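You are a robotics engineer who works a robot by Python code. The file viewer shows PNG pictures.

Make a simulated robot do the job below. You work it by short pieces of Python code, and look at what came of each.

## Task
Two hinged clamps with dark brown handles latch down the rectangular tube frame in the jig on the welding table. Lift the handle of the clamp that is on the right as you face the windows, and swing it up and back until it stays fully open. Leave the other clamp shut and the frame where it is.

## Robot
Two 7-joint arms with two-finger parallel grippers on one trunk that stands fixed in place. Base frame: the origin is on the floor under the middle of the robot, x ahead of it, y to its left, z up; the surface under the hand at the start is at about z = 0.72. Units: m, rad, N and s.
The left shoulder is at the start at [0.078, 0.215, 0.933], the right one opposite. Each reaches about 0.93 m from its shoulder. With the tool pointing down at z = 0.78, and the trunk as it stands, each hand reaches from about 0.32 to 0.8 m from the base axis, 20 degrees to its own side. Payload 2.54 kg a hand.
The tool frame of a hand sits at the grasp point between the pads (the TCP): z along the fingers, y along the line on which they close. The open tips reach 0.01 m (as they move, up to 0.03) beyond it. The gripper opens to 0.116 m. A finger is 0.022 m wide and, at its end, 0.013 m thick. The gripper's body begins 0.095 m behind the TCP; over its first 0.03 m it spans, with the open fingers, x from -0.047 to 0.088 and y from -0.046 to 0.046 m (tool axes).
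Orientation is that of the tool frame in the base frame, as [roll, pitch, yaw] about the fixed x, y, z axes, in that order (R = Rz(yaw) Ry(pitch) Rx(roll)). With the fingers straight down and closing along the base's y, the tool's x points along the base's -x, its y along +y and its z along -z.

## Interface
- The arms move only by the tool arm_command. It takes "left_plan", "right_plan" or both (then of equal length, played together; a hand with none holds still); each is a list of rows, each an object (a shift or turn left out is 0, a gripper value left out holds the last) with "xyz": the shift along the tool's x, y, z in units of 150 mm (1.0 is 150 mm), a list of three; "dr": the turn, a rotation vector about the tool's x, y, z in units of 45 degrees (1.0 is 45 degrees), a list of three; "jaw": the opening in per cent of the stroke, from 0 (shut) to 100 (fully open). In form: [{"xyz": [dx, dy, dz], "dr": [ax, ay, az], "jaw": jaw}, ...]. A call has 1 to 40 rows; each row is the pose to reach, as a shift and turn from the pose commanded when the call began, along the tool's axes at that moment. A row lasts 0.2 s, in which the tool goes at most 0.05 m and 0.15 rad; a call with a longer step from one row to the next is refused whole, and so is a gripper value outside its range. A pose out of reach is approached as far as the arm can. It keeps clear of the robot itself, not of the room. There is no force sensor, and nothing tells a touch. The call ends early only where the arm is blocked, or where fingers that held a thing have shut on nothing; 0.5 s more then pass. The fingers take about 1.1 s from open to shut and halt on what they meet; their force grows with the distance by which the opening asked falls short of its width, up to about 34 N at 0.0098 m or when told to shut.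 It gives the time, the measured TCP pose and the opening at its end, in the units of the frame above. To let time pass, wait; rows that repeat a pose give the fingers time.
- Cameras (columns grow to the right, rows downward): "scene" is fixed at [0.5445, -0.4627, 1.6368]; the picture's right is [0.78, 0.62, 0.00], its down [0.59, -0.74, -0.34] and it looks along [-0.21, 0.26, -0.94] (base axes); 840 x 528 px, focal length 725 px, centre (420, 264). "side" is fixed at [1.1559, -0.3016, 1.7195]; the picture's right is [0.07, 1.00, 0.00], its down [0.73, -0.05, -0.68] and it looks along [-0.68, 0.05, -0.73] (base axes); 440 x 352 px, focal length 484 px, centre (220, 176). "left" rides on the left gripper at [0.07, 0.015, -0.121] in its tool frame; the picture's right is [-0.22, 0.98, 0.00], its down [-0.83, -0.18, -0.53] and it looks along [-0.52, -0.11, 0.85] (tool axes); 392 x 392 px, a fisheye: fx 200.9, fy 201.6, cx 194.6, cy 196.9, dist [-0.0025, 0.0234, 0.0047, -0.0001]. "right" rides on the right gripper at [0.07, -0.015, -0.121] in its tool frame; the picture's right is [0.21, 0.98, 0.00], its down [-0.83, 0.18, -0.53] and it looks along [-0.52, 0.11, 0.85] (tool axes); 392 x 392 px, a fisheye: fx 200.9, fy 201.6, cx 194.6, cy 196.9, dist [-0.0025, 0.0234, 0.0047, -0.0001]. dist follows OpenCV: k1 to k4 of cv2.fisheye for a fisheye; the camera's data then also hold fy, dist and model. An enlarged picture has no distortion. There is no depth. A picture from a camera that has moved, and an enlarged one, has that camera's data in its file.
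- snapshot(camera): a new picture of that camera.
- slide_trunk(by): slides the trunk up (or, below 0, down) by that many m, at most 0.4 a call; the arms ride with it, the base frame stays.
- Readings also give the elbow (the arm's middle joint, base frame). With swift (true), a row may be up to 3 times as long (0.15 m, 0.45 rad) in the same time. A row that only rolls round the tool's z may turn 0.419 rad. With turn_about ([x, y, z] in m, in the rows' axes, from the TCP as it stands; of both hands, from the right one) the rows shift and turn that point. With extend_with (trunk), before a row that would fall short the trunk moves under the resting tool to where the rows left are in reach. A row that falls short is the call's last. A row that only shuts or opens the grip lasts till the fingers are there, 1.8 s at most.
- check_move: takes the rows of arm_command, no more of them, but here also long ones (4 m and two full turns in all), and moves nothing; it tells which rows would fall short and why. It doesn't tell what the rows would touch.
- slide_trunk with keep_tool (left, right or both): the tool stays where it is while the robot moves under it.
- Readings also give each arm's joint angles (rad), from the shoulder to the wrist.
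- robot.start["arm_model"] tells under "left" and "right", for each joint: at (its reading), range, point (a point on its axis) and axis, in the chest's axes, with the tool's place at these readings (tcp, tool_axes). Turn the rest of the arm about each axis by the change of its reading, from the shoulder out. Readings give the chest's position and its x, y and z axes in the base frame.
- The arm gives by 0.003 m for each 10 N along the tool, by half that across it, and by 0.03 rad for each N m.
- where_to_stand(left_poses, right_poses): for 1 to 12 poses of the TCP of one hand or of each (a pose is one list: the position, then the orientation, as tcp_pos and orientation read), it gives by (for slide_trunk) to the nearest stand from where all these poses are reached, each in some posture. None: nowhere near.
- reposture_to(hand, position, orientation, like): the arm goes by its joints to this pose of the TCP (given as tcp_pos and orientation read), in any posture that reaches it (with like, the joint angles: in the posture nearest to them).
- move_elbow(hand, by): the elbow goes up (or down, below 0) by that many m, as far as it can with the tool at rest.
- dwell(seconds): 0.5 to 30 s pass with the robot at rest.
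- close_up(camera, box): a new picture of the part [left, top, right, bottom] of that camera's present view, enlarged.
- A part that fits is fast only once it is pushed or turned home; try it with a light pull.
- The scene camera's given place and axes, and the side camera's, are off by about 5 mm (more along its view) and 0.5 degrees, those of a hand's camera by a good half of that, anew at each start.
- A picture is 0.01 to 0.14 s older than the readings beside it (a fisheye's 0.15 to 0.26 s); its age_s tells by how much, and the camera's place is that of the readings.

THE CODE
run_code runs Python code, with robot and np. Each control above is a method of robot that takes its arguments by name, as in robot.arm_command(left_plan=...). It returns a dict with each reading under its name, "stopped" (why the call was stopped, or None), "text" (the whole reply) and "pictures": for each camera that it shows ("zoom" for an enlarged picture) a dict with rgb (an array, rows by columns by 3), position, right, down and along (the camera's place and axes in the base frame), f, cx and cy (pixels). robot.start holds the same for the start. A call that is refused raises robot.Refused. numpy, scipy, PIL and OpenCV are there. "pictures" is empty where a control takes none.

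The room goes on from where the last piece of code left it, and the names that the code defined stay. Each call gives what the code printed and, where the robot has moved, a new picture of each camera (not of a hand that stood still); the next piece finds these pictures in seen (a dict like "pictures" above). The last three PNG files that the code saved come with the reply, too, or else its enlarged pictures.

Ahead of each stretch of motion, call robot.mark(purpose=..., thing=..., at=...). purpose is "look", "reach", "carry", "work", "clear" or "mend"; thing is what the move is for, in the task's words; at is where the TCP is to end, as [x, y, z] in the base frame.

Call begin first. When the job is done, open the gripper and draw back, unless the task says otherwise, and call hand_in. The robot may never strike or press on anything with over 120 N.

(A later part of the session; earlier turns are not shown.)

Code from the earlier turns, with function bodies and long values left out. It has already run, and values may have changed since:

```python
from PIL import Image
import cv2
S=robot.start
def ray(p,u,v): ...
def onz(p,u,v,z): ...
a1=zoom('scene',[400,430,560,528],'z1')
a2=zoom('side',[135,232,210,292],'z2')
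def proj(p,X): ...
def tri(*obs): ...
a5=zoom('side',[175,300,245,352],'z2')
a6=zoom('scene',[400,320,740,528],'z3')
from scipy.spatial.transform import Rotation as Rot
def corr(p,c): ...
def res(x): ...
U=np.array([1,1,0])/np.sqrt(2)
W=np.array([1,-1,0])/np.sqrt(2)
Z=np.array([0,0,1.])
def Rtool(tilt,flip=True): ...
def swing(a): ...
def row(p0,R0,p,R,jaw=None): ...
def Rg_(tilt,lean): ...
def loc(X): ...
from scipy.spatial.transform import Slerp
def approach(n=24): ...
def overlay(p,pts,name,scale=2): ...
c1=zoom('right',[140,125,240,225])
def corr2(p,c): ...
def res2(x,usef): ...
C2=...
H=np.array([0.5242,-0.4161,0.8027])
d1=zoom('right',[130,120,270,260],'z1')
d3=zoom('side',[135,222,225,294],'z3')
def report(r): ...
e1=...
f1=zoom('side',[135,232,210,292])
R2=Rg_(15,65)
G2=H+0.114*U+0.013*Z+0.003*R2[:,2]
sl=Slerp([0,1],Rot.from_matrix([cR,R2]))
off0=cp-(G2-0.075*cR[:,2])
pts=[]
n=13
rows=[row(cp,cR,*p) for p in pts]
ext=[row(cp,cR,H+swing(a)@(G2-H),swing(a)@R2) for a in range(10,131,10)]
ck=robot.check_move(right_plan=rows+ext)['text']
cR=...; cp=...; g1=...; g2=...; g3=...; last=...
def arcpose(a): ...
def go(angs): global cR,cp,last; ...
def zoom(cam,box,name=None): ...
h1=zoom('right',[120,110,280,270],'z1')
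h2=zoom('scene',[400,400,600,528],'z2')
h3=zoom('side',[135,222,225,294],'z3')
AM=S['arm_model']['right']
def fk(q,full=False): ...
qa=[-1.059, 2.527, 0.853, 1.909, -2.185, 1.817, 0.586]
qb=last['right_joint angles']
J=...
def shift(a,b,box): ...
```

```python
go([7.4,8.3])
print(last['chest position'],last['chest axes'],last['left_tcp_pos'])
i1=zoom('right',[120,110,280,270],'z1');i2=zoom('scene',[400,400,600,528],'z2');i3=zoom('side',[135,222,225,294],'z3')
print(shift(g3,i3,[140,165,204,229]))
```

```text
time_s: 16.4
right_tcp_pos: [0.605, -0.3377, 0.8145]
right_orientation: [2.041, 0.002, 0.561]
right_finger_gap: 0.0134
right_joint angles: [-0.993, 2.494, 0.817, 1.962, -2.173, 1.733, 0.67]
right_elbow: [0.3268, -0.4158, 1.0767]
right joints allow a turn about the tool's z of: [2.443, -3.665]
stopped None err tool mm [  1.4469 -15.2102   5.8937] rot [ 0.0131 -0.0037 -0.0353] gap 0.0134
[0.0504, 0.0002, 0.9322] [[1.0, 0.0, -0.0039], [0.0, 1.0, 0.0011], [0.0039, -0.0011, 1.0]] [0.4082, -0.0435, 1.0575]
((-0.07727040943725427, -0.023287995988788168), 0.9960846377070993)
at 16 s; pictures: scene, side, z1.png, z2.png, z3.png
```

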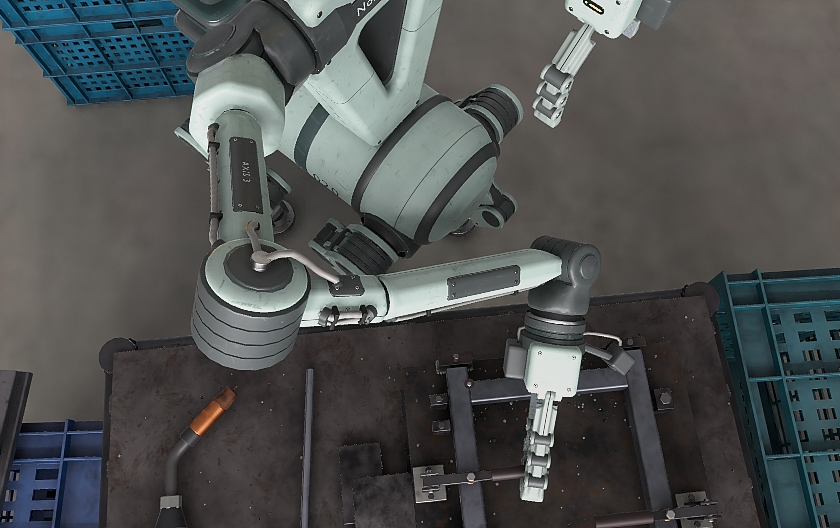

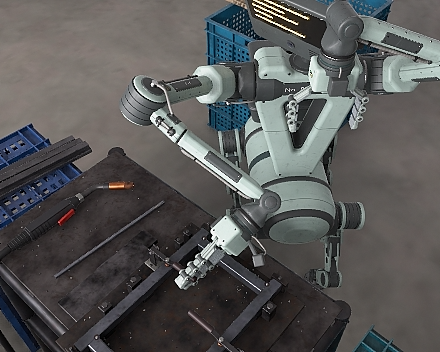

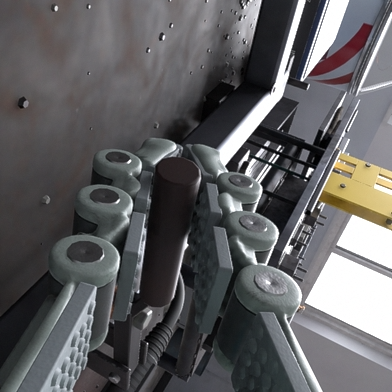

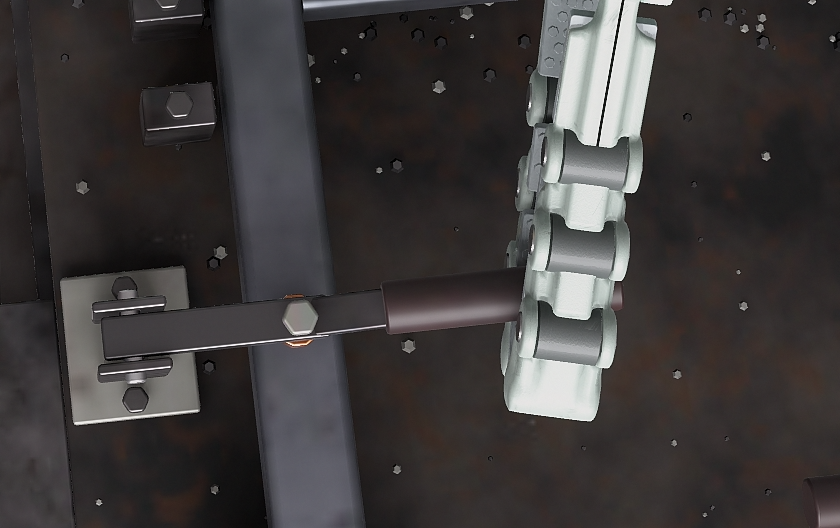

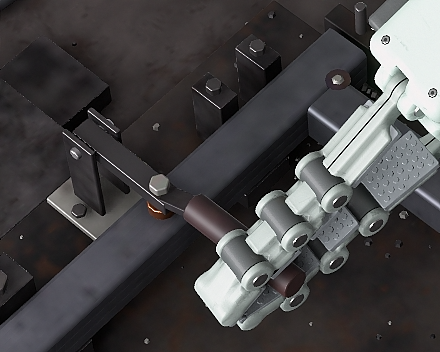

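```python
j2=zoom('side',[135,232,210,292]);j1=zoom('scene',[400,430,560,528])
def pair(a,b,box,sc,name):
    A=Image.fromarray(a['rgb']).crop(box);B=Image.fromarray(b['rgb']).crop(box)
    D=Image.fromarray(np.clip(128+4*(np.array(B).astype(int)-np.array(A).astype(int)),0,255).astype(np.uint8))
    im=Image.new('RGB',(A.width,A.height*3))
    for i,x in enumerate([A,B,D]): im.paste(x,(0,i*A.height))
    im.resize((int(im.width*sc),int(im.height*sc)),Image.LANCZOS).save(name+'.png')
pair(a2,j2,(50,60,400,320),2,'z1');pair(a1,j1,(50,150,840,420),1.4,'z2')
j3=zoom('right',[140,190,220,270]);Image.fromarray(np.clip((j3['rgb']/255.)**0.6*255,0,255).astype(np.uint8)).resize((980,980),Image.LANCZOS).rotate(120,expand=True).save('z3.png')
```

```text
at 16 s; pictures: z1.png, z2.png, z3.png
```

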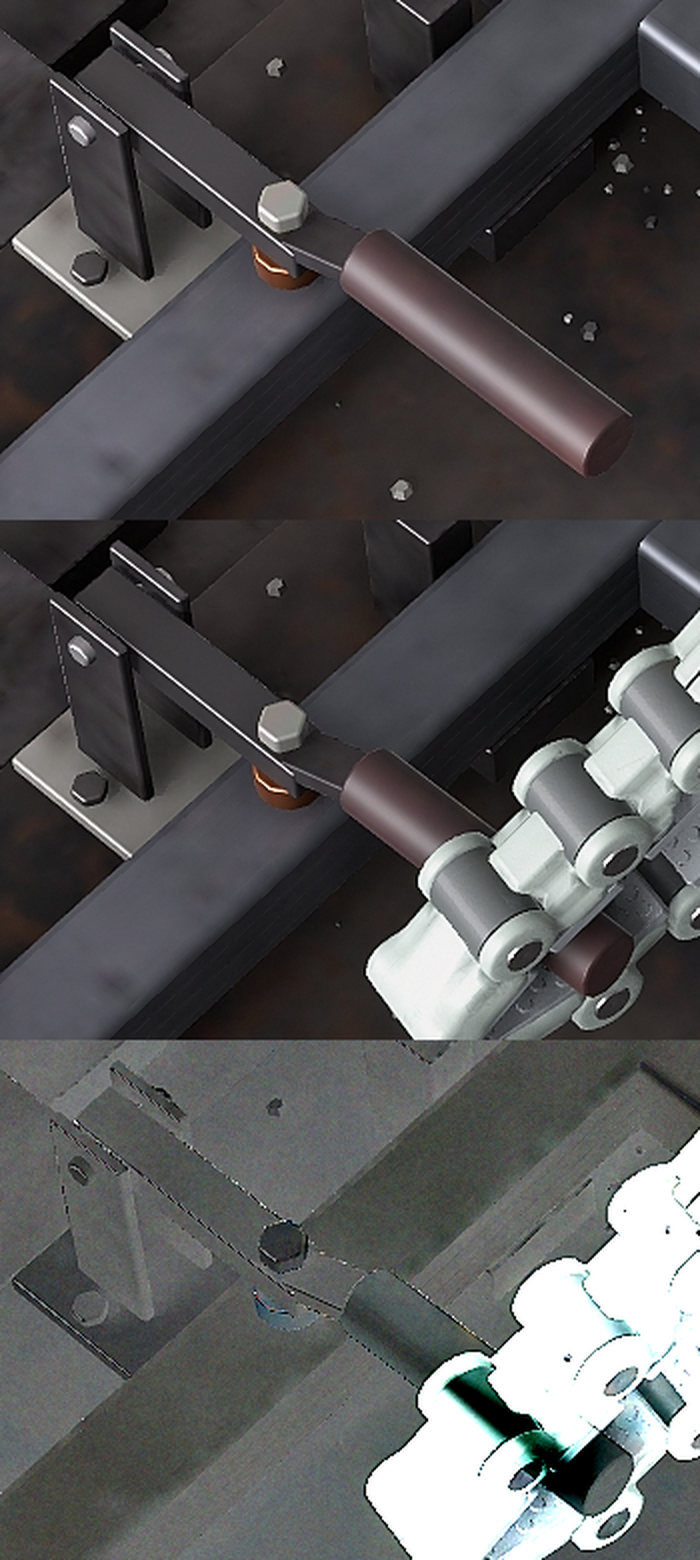

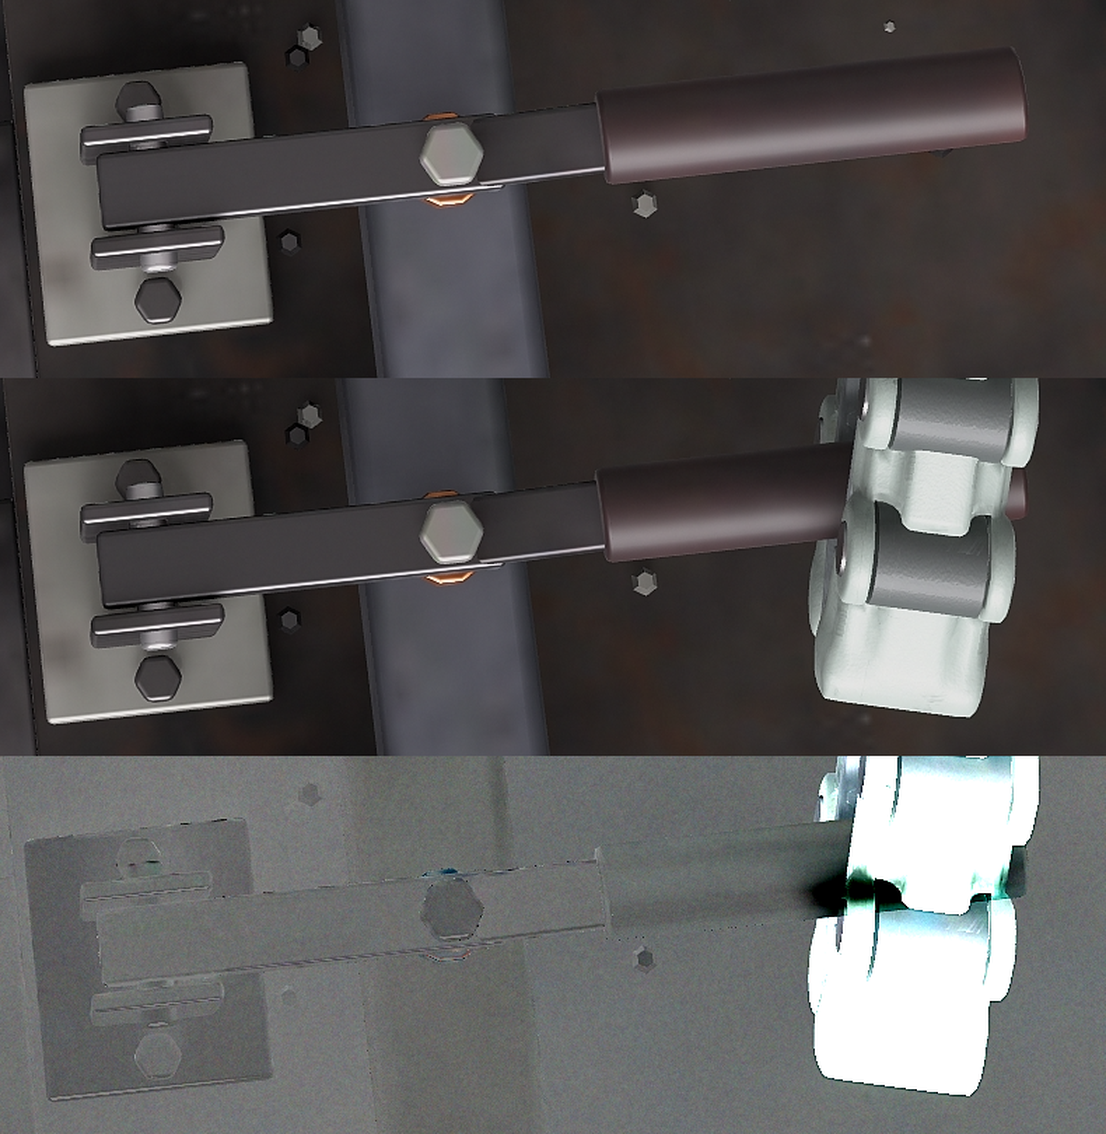

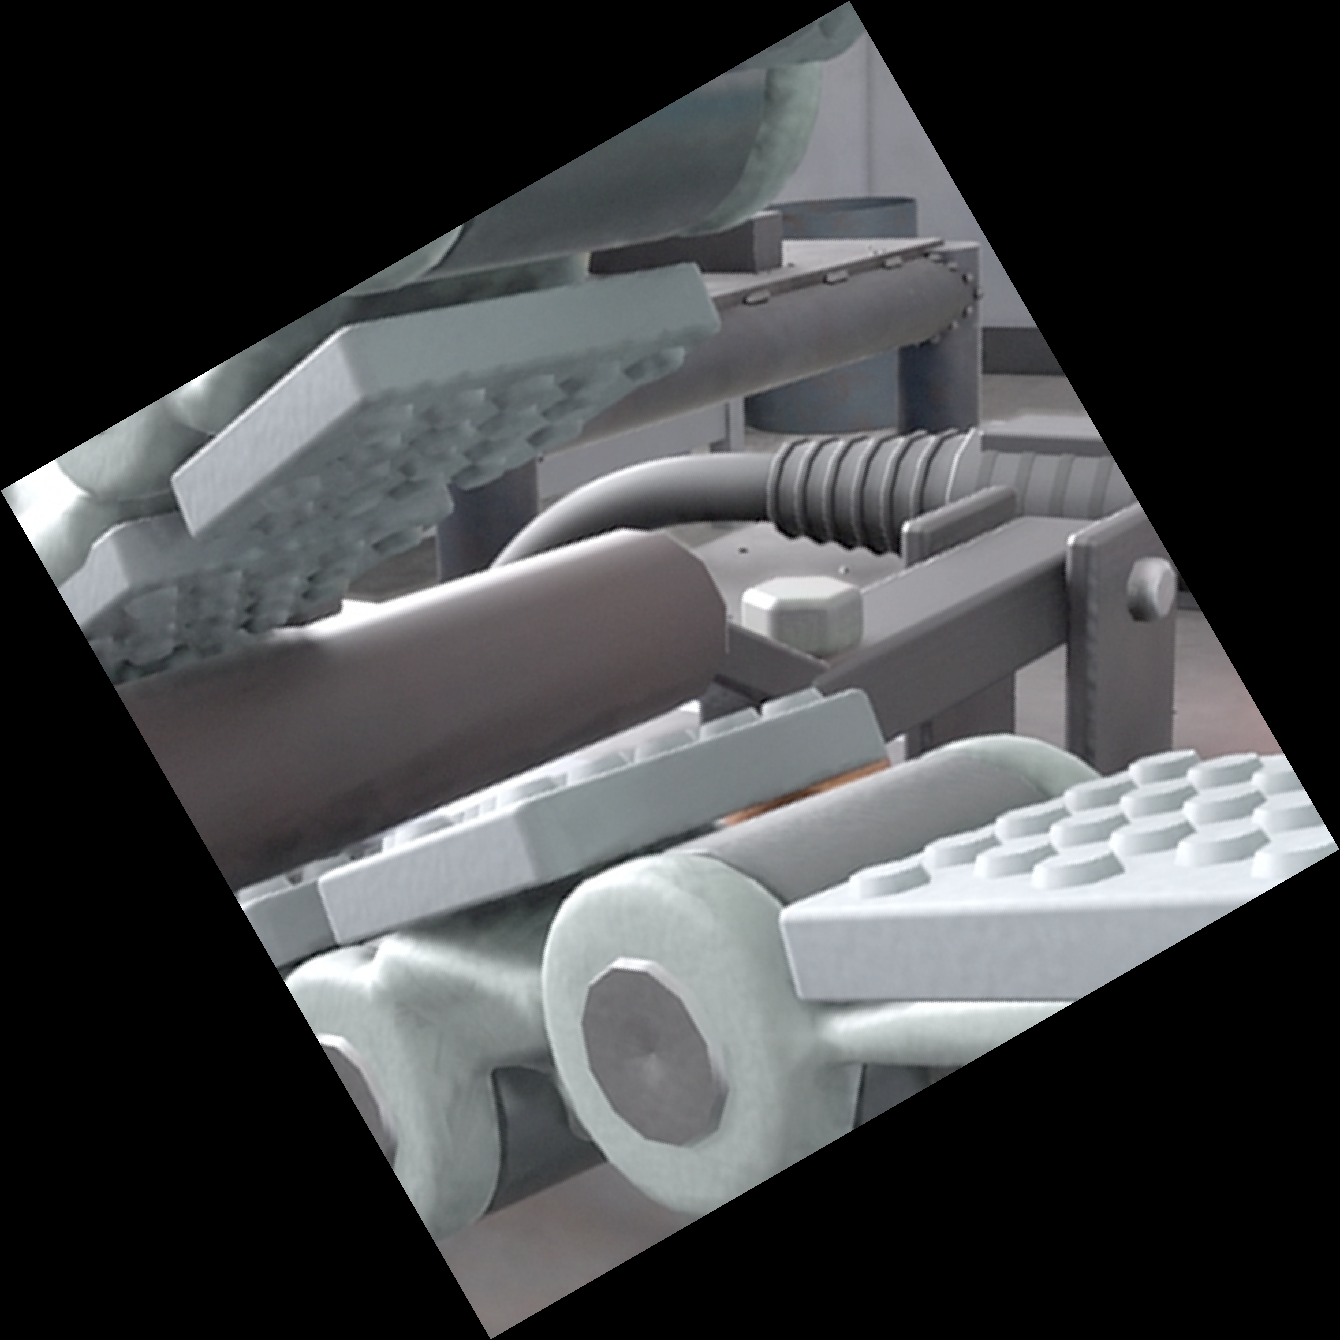

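```python
from scipy import ndimage as ndi
def gray(p): return p['rgb'].astype(float).mean(2)
def lk(a,b,box):
    A=ndi.gaussian_filter(gray(a),0.8);B=ndi.gaussian_filter(gray(b),0.8)
    M=(A+B)/2;gy,gx=np.gradient(M);s=(slice(box[1],box[3]),slice(box[0],box[2]))
    yy,xx=np.mgrid[s]
    X=np.column_stack([gx[s].ravel(),gy[s].ravel(),M[s].ravel(),M[s].ravel()**2/100,np.ones(xx.size),xx.ravel()-xx.mean(),yy.ravel()-yy.mean()])
    c=np.linalg.lstsq(X,(A-B)[s].ravel(),rcond=None)[0];return np.round(c[:2],3)
regs={'plate':(52,160,110,215),'pin':(72,95,118,140),'ear2':(100,68,150,110),'bolt':(176,147,207,178),'hstart':(215,170,250,212),'blk':(228,25,285,75),'tack':(388,22,422,52),'spat':(242,296,260,314)}
for n,b in regs.items(): print(n,'loaded',lk(a2,j2,b),'after slip',lk(a2,f1,b))
print('tip',lk(a2,j2,(345,262,372,300)),lk(a2,f1,(345,262,372,300)))
regs={'plate':(62,350,250,402),'ears':(100,205,215,350),'bolt':(345,228,400,300),'hstart':(465,210,500,290),'spat':(85,83,107,105),'spat2':(500,285,522,307),'blk':(168,2,270,45)}
for n,b in regs.items(): print(n,lk(a1,j1,b))
j6=zoom('scene',[400,320,740,528]);j5=zoom('side',[175,300,245,352])
print('other',lk(a6,j6,(650,475,690,512)),lk(a6,j6,(680,435,795,525)),lk(a5,j5,(270,250,312,295)))
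pair(a5,j5,(50,60,440,352),1.5,'z1')
```

```text
plate loaded [-0.006 -0.004] after slip [-0.018  0.001]
pin loaded [-0.014  0.016] after slip [-0.045 -0.001]
ear2 loaded [-0.004  0.04 ] after slip [-0.021  0.015]
bolt loaded [-0.069 -0.117] after slip [-0.661  0.097]
hstart loaded [-0.081 -0.167] after slip [1.09  1.797]
blk loaded [-0.001  0.033] after slip [-0.376 -0.101]
tack loaded [-0.072  0.023] after slip [-0.05   0.039]
spat loaded [ 1.206 -1.107] after slip [ 0.001 -0.   ]
tip [-0.739 -0.275] [ 0.04  -0.014]
plate [0.009 0.006]
ears [-0.016  0.011]
bolt [-0.026 -0.006]
hstart [-0.029 -0.009]
spat [0.015 0.012]
spat2 [0.005 0.015]
blk [-0.013  0.008]
other [0.002 0.016] [0. 0.] [-0.005 -0.007]
at 16 s; pictures: z1.png
```

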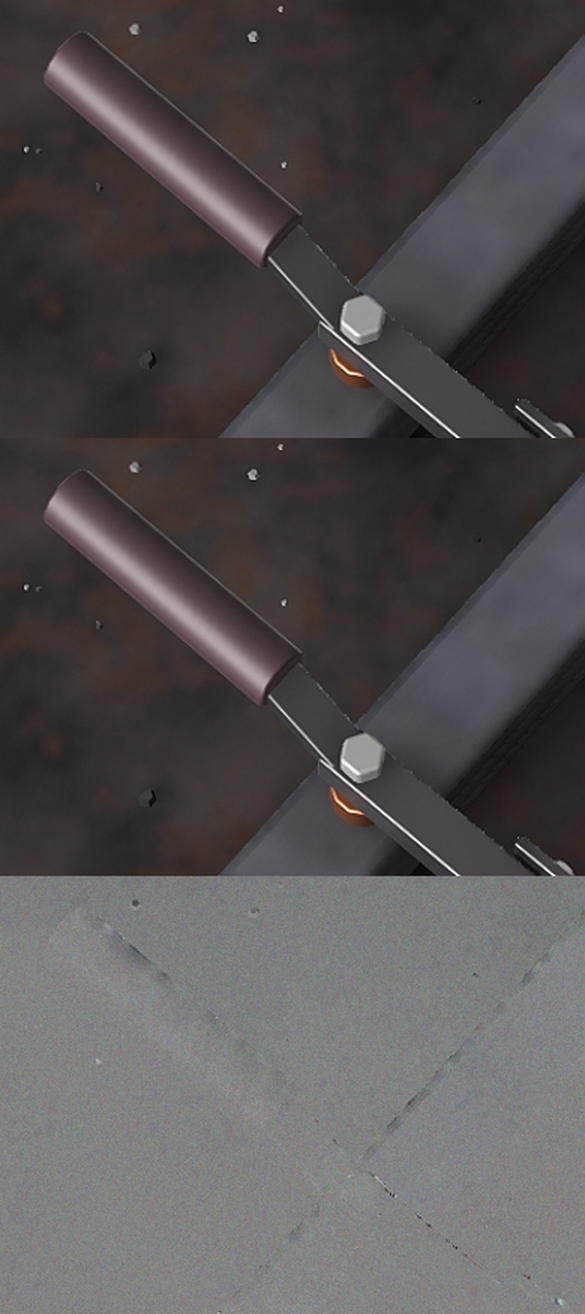

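```python
for nm,p in [('h',h3),('i',i3)]:
    print(nm,lk(g3,p,(146,171,174,197)),lk(g3,p,(178,190,208,226)))
print('d',lk(d3,g3,(146,171,174,197)))
# rectify hand pictures onto the tool plane x = const
Rs=Rot.from_euler('xyz',S['right_orientation']).as_matrix();ps=np.array(S['right_tcp_pos']);cs=S['pictures']['right']
def toolcam(p):
    q=dict(p);q['position']=np.array([0.07,-0.015,-0.121])
    for k in['right','down','along']:q[k]=Rs.T@cs[k]
    return corr2(q,C2[2])
def rect(p,x=0.012):
    q=toolcam(p);ys=np.arange(-0.05,0.05,0.0002);zs=np.arange(0.04,-0.06,-0.0002);Y,Zz=np.meshgrid(ys,zs)
    D=np.stack([np.full_like(Y,x),Y,Zz],-1)-q['position'];dz=D@q['along']
    u=q['cx']+q['f']*(D@q['right'])/dz;v=q['cy']+q['f']*(D@q['down'])/dz
    im=cv2.remap(p['rgb'],u.astype(np.float32),v.astype(np.float32),cv2.INTER_CUBIC)
    return (255*(im/255.)**0.7).astype(np.uint8)
ims=[rect(p) for p in [c1,e1,d1,g1,h1,i1]]
big=np.vstack([np.hstack(ims[:3]),np.hstack(ims[3:])]).copy()
for k in range(3): big[::4,250+500*k]=(255,0,0)
Image.fromarray(big).save('z1.png')
k3=zoom('side',[160,235,235,295]);Image.fromarray(k3['rgb']).resize((1100,880),Image.LANCZOS).save('z2.png')
k4=zoom('left',[40,120,200,260]);Image.fromarray(k4['rgb']).resize((980,980),Image.LANCZOS).save('z3.png')
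```

```text
h [-0.017 -0.071] [-0.029 -0.089]
i [-0.009 -0.069] [-0.03  -0.117]
d [0.008 0.017]
at 16 s; pictures: z1.png, z2.png, z3.png
```

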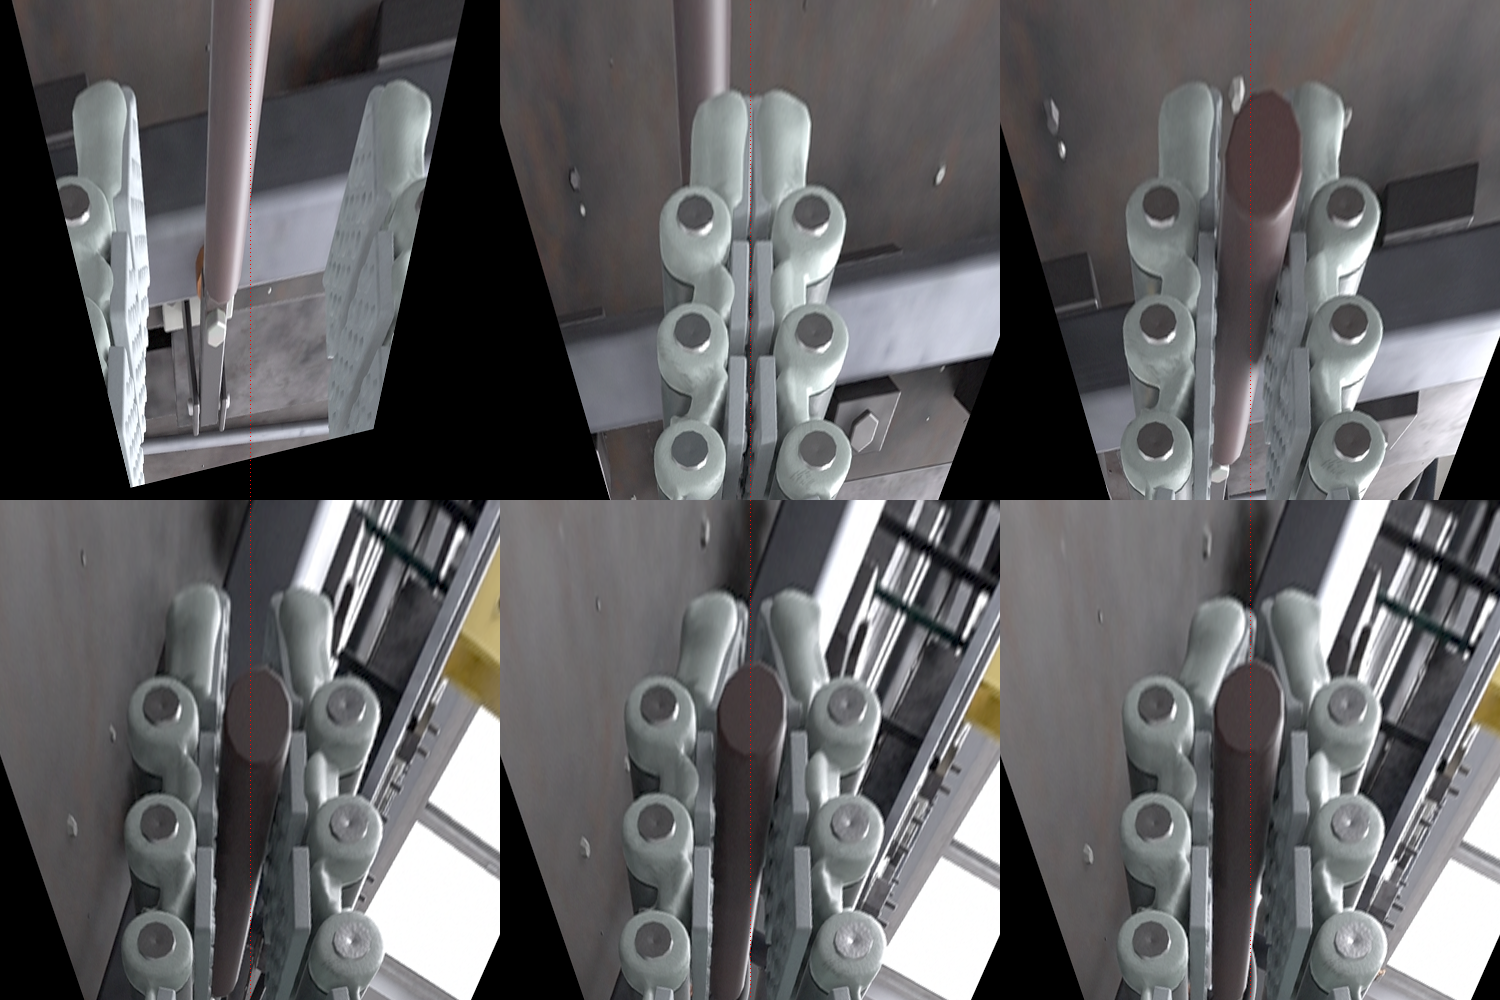

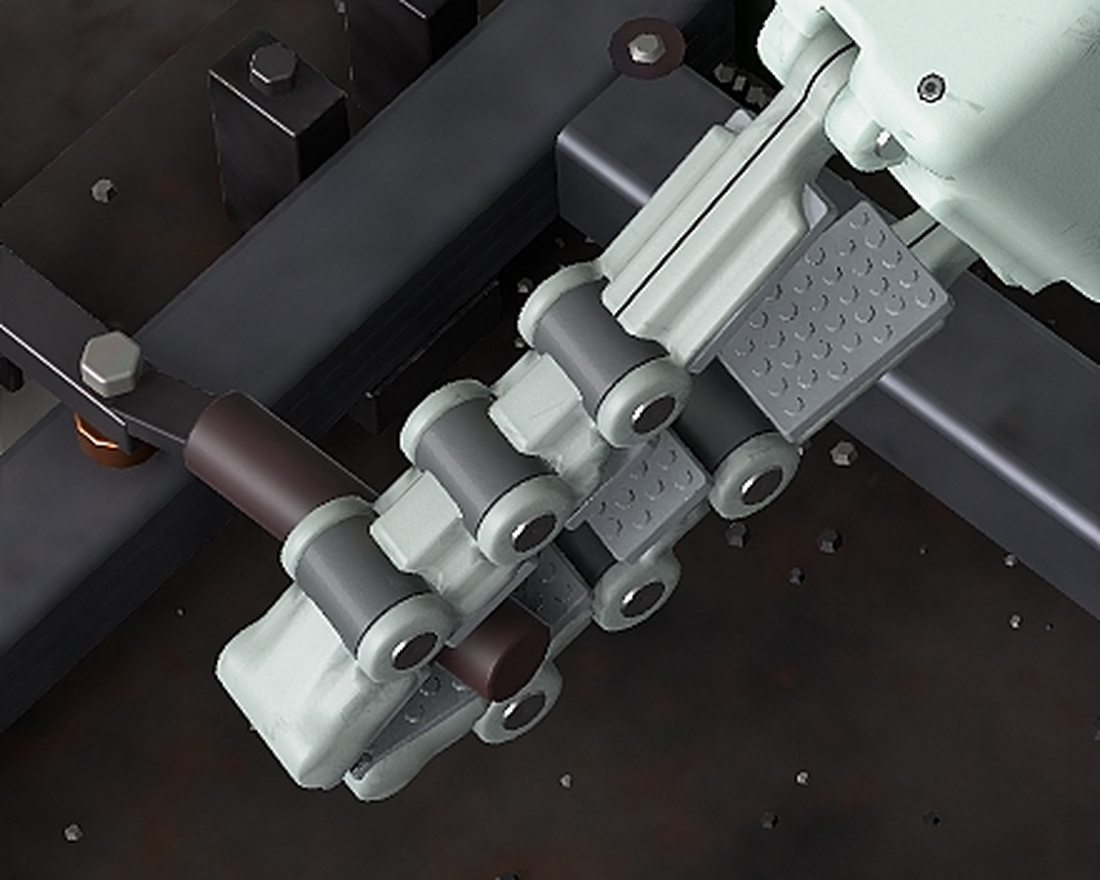

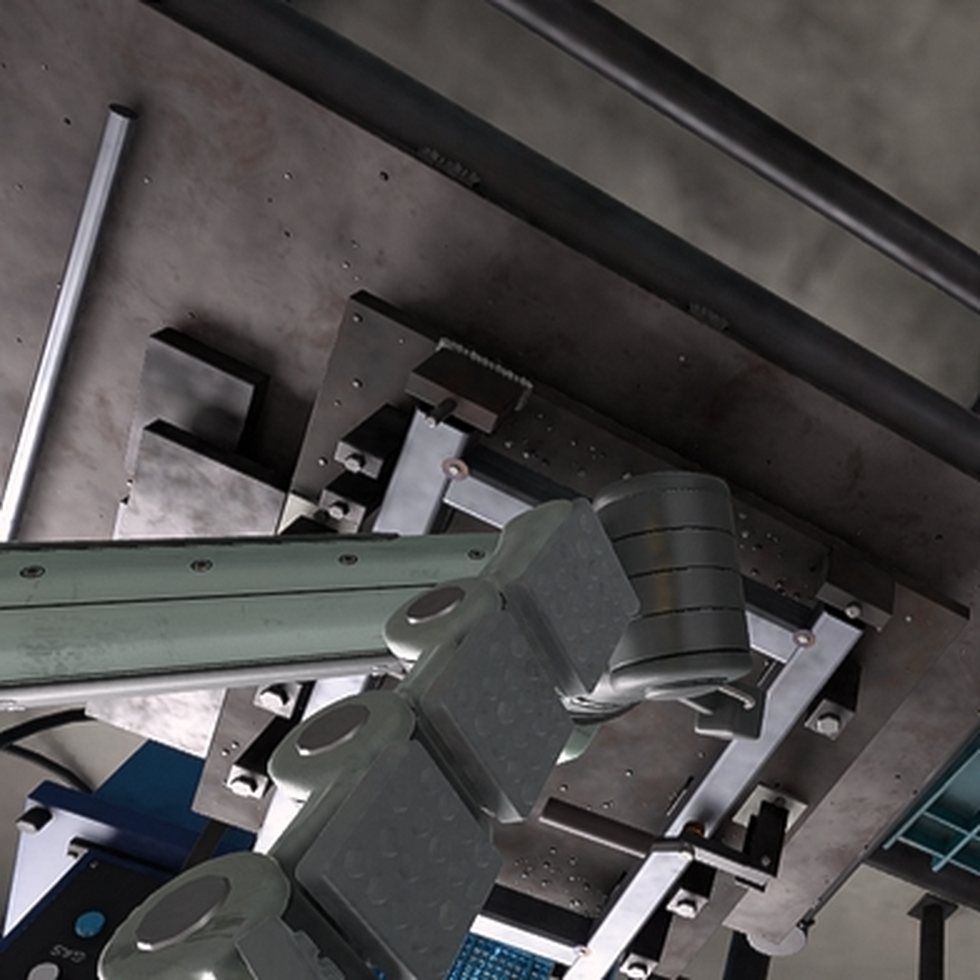

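```python
sc_prev=robot.snapshot(camera='scene')['pictures']['scene']
go([9.3,10.3])
print(last['chest position'],last['chest axes'],last['left_tcp_pos'])
m1=zoom('right',[120,110,280,270]);m3=zoom('side',[135,222,225,294],'z3')
print(lk(g3,m3,(146,171,174,197)),lk(g3,m3,(178,190,208,226)))
Image.fromarray(np.hstack([rect(i1),rect(m1)])).save('z1.png')
```

```text
time_s: 17.3
right_tcp_pos: [0.6064, -0.3376, 0.8185]
right_orientation: [2.049, -0.038, 0.563]
right_finger_gap: 0.014
right_joint angles: [-0.981, 2.473, 0.822, 1.977, -2.182, 1.721, 0.691]
right_elbow: [0.32, -0.4183, 1.0783]
right joints allow a turn about the tool's z of: [2.443, -3.665]
stopped None err tool mm [  3.1623 -15.0015   6.3833] rot [ 0.0135  0.0009 -0.0309] gap 0.014
[0.0503, 0.0003, 0.9324] [[1.0, 0.0, -0.0039], [0.0, 1.0, 0.001], [0.0039, -0.001, 1.0]] [0.4082, -0.0434, 1.0575]
[-0.675 -2.638] [-0.843 -3.38 ]
at 17 s; pictures: scene, right, side, z3.png, z1.png
```

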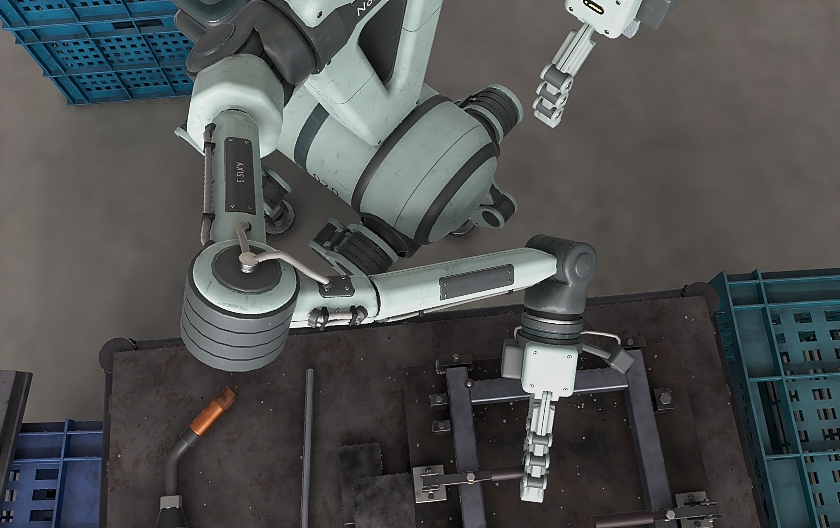

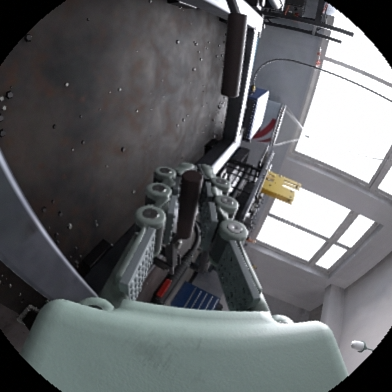

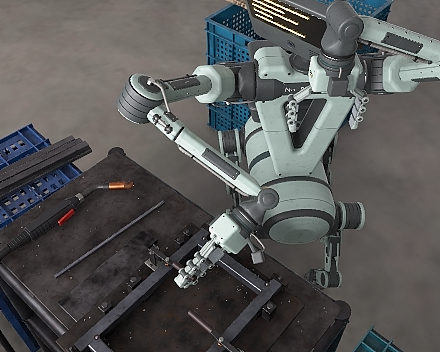

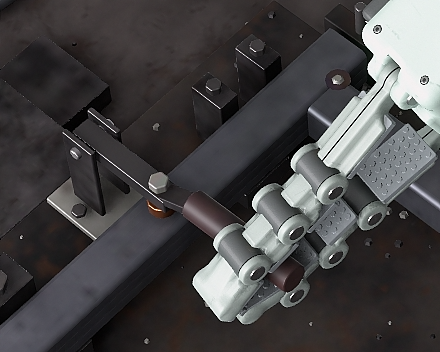

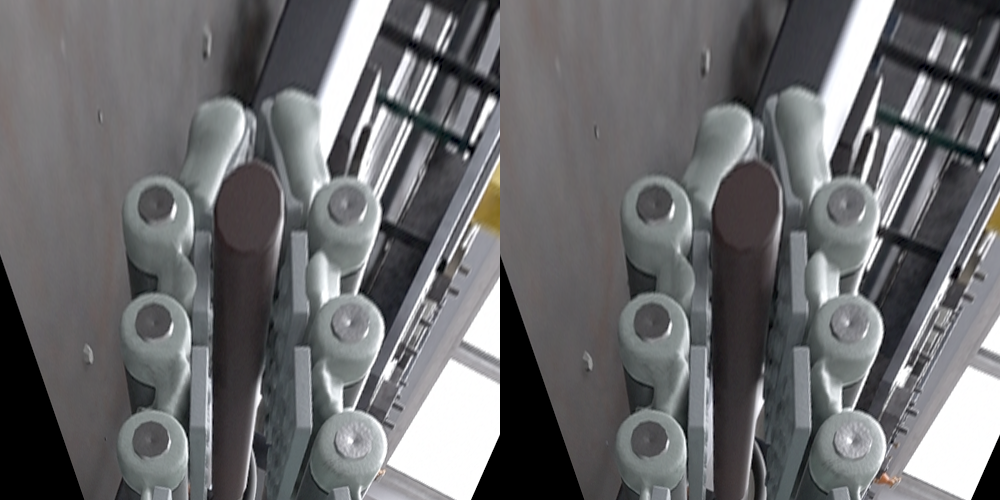

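```python
go([11.4,12.6,13.8])
print(last['chest position'],last['chest axes'])
m1=zoom('right',[120,110,280,270]);m3=zoom('side',[135,222,225,294],'z3')
Image.fromarray(np.hstack([rect(i1),rect(m1)])).save('z1.png')
```

```text
time_s: 18.4
right_tcp_pos: [0.603, -0.3403, 0.83]
right_orientation: [2.064, -0.122, 0.552]
right_finger_gap: 0.0134
right_joint angles: [-0.955, 2.435, 0.84, 2.0, -2.19, 1.707, 0.733]
right_elbow: [0.3107, -0.4309, 1.0826]
right joints allow a turn about the tool's z of: [2.269, -3.665]
stopped None err tool mm [  0.5921 -10.4905   4.3289] rot [ 0.0139  0.0034 -0.0047] gap 0.0134
[0.0479, -0.0006, 0.9321] [[1.0, 0.0, -0.0019], [0.0, 1.0, 0.0004], [0.0019, -0.0004, 1.0]]
at 18 s; pictures: scene, right, side, z3.png, z1.png
```

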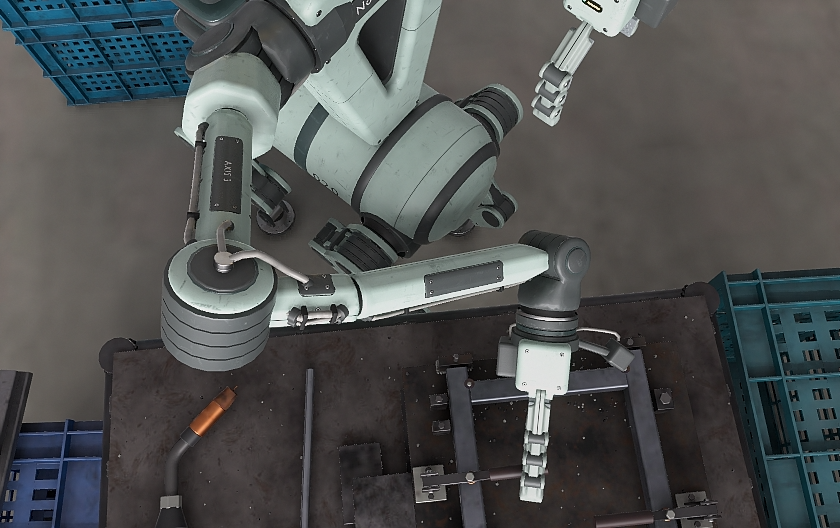

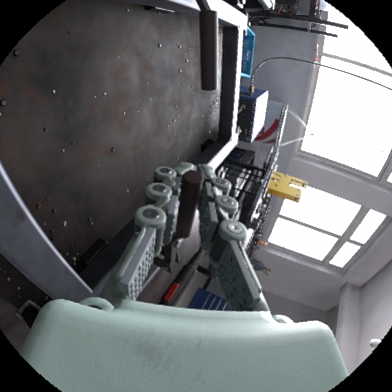

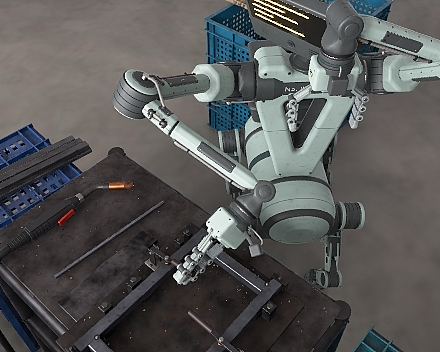

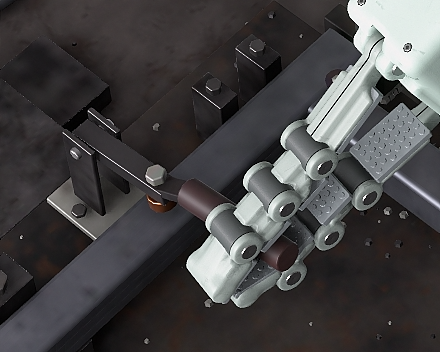

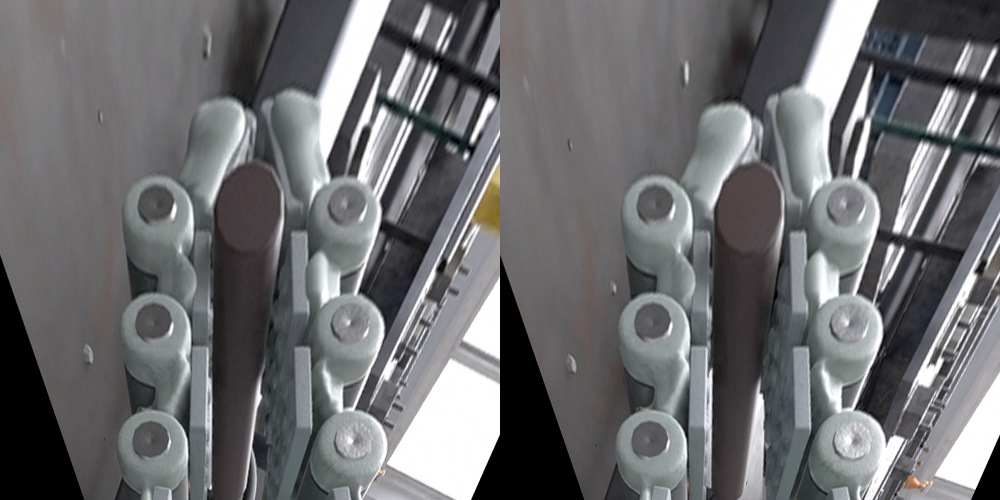

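```python
go([15.5,18,21,25,30,36,43,50,57,64,70,76,81,84,85])
print(last['chest position'],last['chest axes'])
m1=zoom('right',[120,110,280,270]);m3=zoom('side',[115,205,205,277],'z3');m2=zoom('scene',[330,400,530,528],'z2')
Image.fromarray(np.hstack([rect(i1),rect(m1)])).save('z1.png')
```

```text
time_s: 21.7
right_tcp_pos: [0.5255, -0.4181, 0.9151]
right_orientation: [2.905, -1.265, -0.122]
right_finger_gap: 0.0134
right_joint angles: [-0.614, 1.461, 0.864, 2.445, -2.616, 1.281, 1.154]
right_elbow: [0.0736, -0.5666, 0.9053]
right joints allow a turn about the tool's z of: [2.618, -4.189]
stopped None err tool mm [-1.1564 -1.4705  0.6853] rot [0.0021 0.0009 0.0082] gap 0.0134
[0.0486, 0.0006, 0.9328] [[1.0, 0.0, -0.0005], [0.0, 1.0, 0.0003], [0.0005, -0.0003, 1.0]]
at 22 s; pictures: scene, right, side, z3.png, z2.png, z1.png
```

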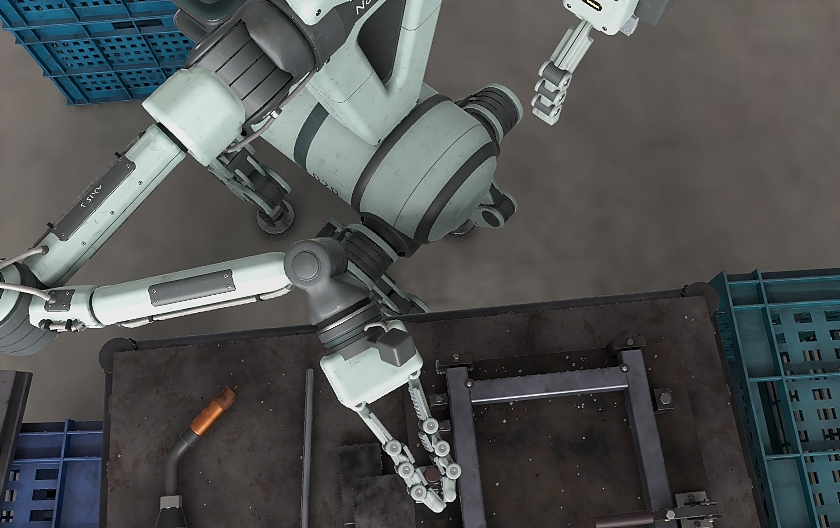

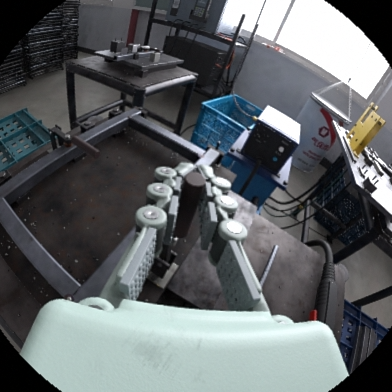

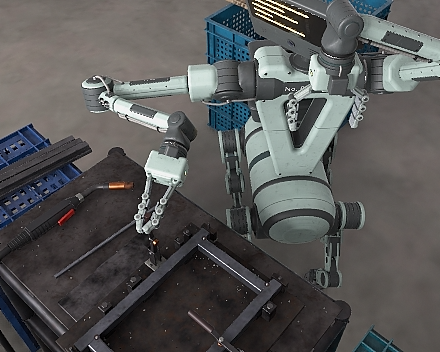

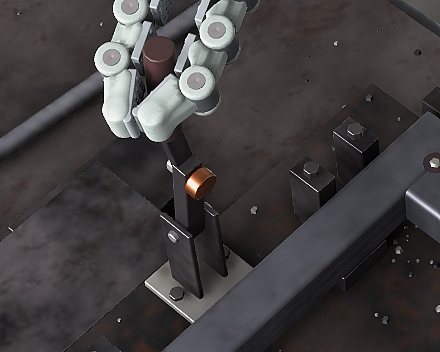

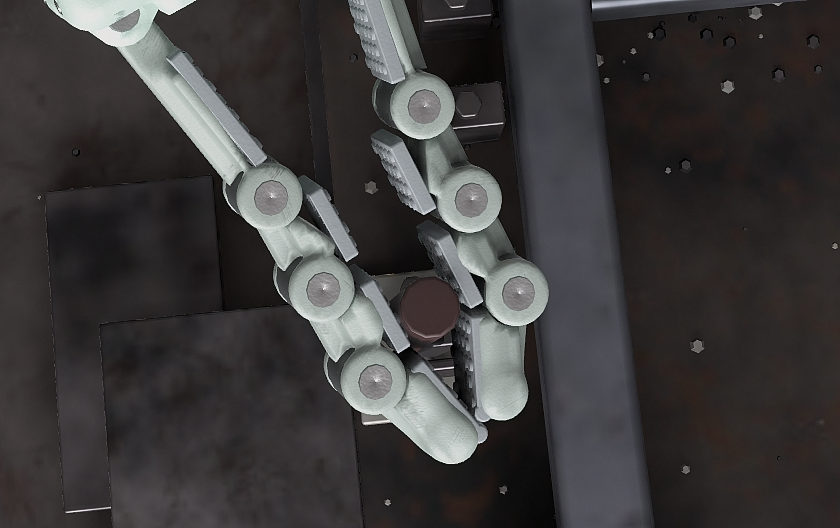

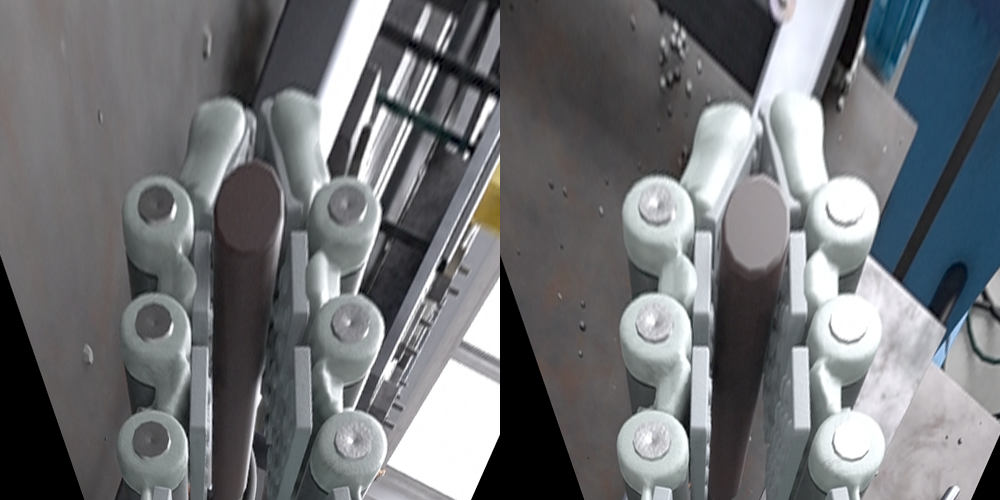

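```python
def ang_of(p):
    d=np.array(p)-H;d0=G2-H
    return np.degrees(np.arctan2(d[2],d@U)-np.arctan2(d0[2],d0@U))
a=85;print(ang_of(last['right_tcp_pos']))
while a<125:
    go([a+3.25,a+6.5]);a+=6.5
    am=ang_of(last['right_tcp_pos']);print('>>> cmd',a,'meas',am,last['chest axes'])
    if last['stopped'] or a-am>1.6 or last['right_elbow'][2]<0.84 or last['right_finger_gap']>0.0155: break
m1=zoom('right',[120,110,280,270]);m3=zoom('side',[105,200,200,276],'z3');m2=zoom('scene',[300,400,500,528],'z2')
Image.fromarray(np.hstack([rect(i1),rect(m1)])).save('z1.png')
```

```text
84.31484612433547
time_s: 22.5
right_tcp_pos: [0.5174, -0.4293, 0.9153]
right_orientation: [-3.017, -1.32, -0.468]
right_finger_gap: 0.0134
right_joint angles: [-0.607, 1.34, 0.864, 2.47, -2.669, 1.211, 1.169]
right_elbow: [0.0523, -0.5591, 0.8713]
right joints allow a turn about the tool's z of: [2.793, -4.189]
stopped None err tool mm [0.2276 0.2719 1.9772] rot [0.0034 0.0018 0.0065] gap 0.0134
>>> cmd 91.5 meas 91.22118475028202 [[1.0, 0.0, -0.0005], [0.0, 1.0, 0.0001], [0.0005, -0.0001, 1.0]]
time_s: 23.3
right_tcp_pos: [0.5066, -0.4375, 0.9127]
right_orientation: [-2.545, -1.331, -0.929]
right_finger_gap: 0.0134
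right_joint angles: [-0.639, 1.23, 0.89, 2.487, -2.717, 1.122, 1.204]
right_elbow: [0.0277, -0.5506, 0.8429]
right joints allow a turn about the tool's z of: [2.967, -4.363]
stopped None err tool mm [-0.4508  0.229   0.0796] rot [0.001  0.003  0.0073] gap 0.0134
>>> cmd 98.0 meas 98.13660056247708 [[1.0, 0.0, -0.0005], [0.0, 1.0, 0.0001], [0.0005, -0.0001, 1.0]]
time_s: 24.2
right_tcp_pos: [0.4985, -0.4457, 0.909]
right_orientation: [-2.128, -1.296, -1.329]
right_finger_gap: 0.0134
right_joint angles: [-0.634, 1.114, 0.88, 2.498, -2.761, 1.028, 1.223]
right_elbow: [0.0056, -0.537, 0.8106]
right joints allow a turn about the tool's z of: [3.142, -4.363]
stopped None err tool mm [-0.412  -0.4277  0.467 ] rot [0.0042 0.0041 0.0029] gap 0.0134
>>> cmd 104.5 meas 104.25884152427614 [[1.0, 0.0, -0.001], [0.0, 1.0, 0.0002], [0.001, -0.0002, 1.0]]
at 24 s; pictures: scene, right, side, z3.png, z2.png, z1.png
```

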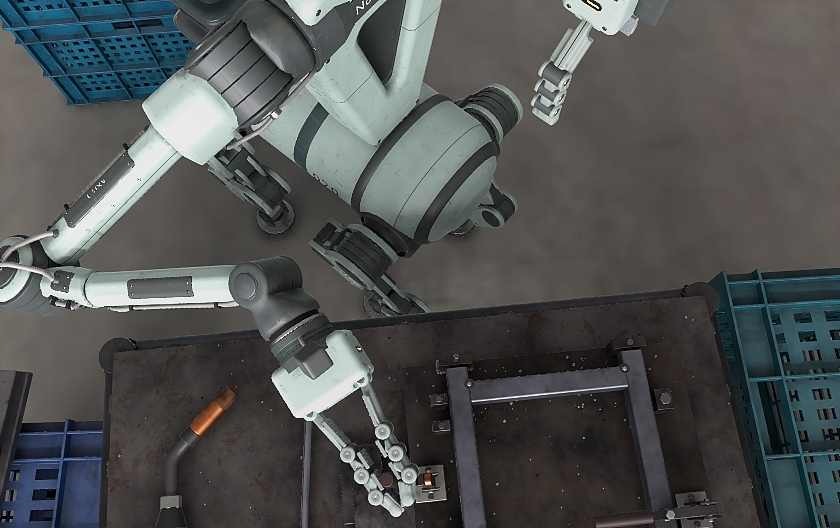

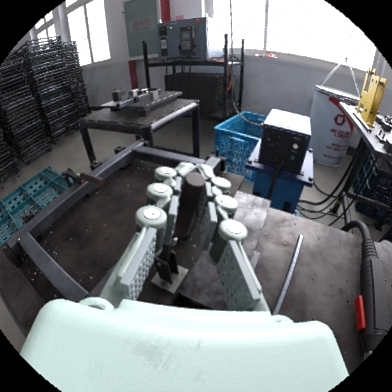

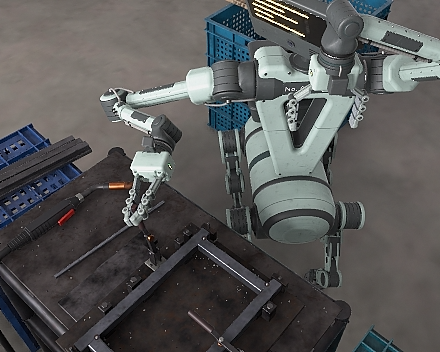

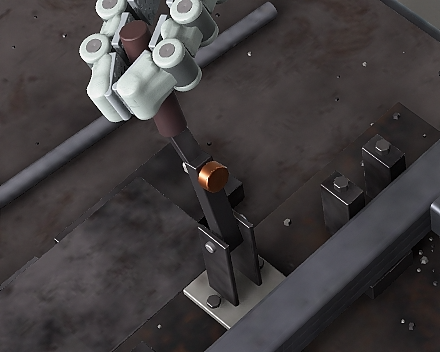

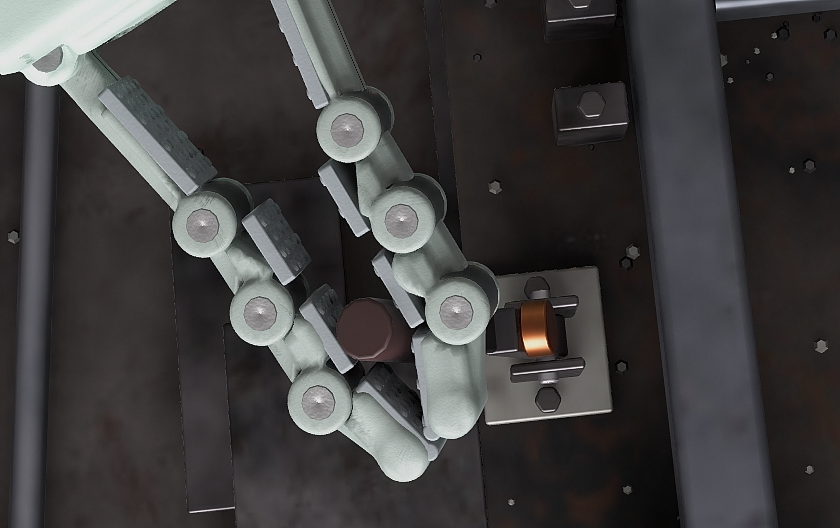

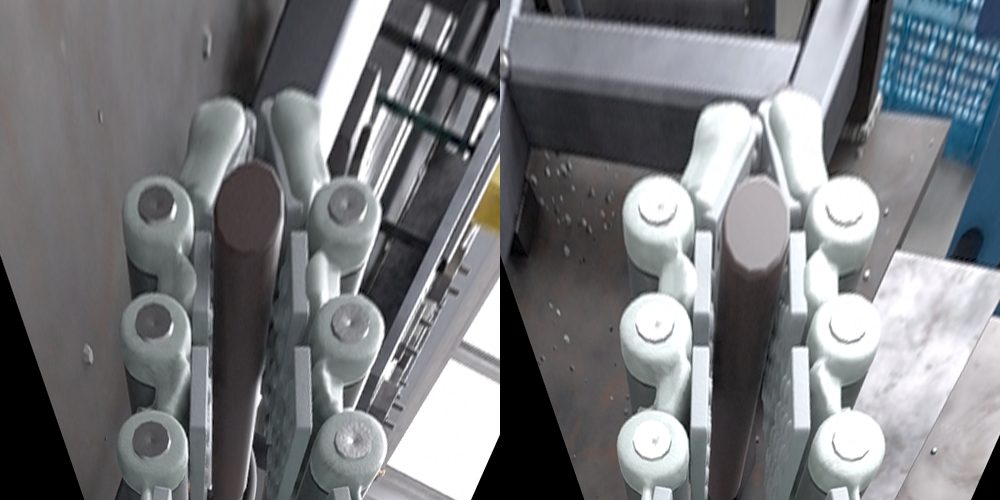

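```python
hp=seen['right']
def view(p,fwd,f=300,wd=1100,ht=600):
    rt=np.cross(fwd,Z);xs,ys=np.meshgrid(np.arange(wd)-wd/2,np.arange(ht)-ht/2)
    D=fwd*f+xs[...,None]*rt-ys[...,None]*Z
    c=np.stack([D@p['right'],D@p['down'],D@p['along']],-1);r=np.hypot(c[...,0],c[...,1])+1e-9;th=np.arctan2(r,c[...,2]);k=p['dist']
    td=th*(1+k[0]*th**2+k[1]*th**4+k[2]*th**6+k[3]*th**8)
    return cv2.remap(p['rgb'],(p['cx']+p['f']*td*c[...,0]/r).astype(np.float32),(p['cy']+p['fy']*td*c[...,1]/r).astype(np.float32),cv2.INTER_CUBIC)
Image.fromarray(view(hp,W)).save('z1.png')
zoom('side',[40,70,200,198],'z2');zoom('right',[25,0,145,120],'z3')
print(loc(last['right_elbow']))
print(robot.check_move(right_plan=[row(cp,cR,*arcpose(x)) for x in [108,111,114,117.5,121,124,127,130.5,134,137]])['text'])
```

```text
[-0.4522 -0.2812  0.8106]
every row is in reach
at 24 s; pictures: scene, side, z1.png, z2.png, z3.png
```

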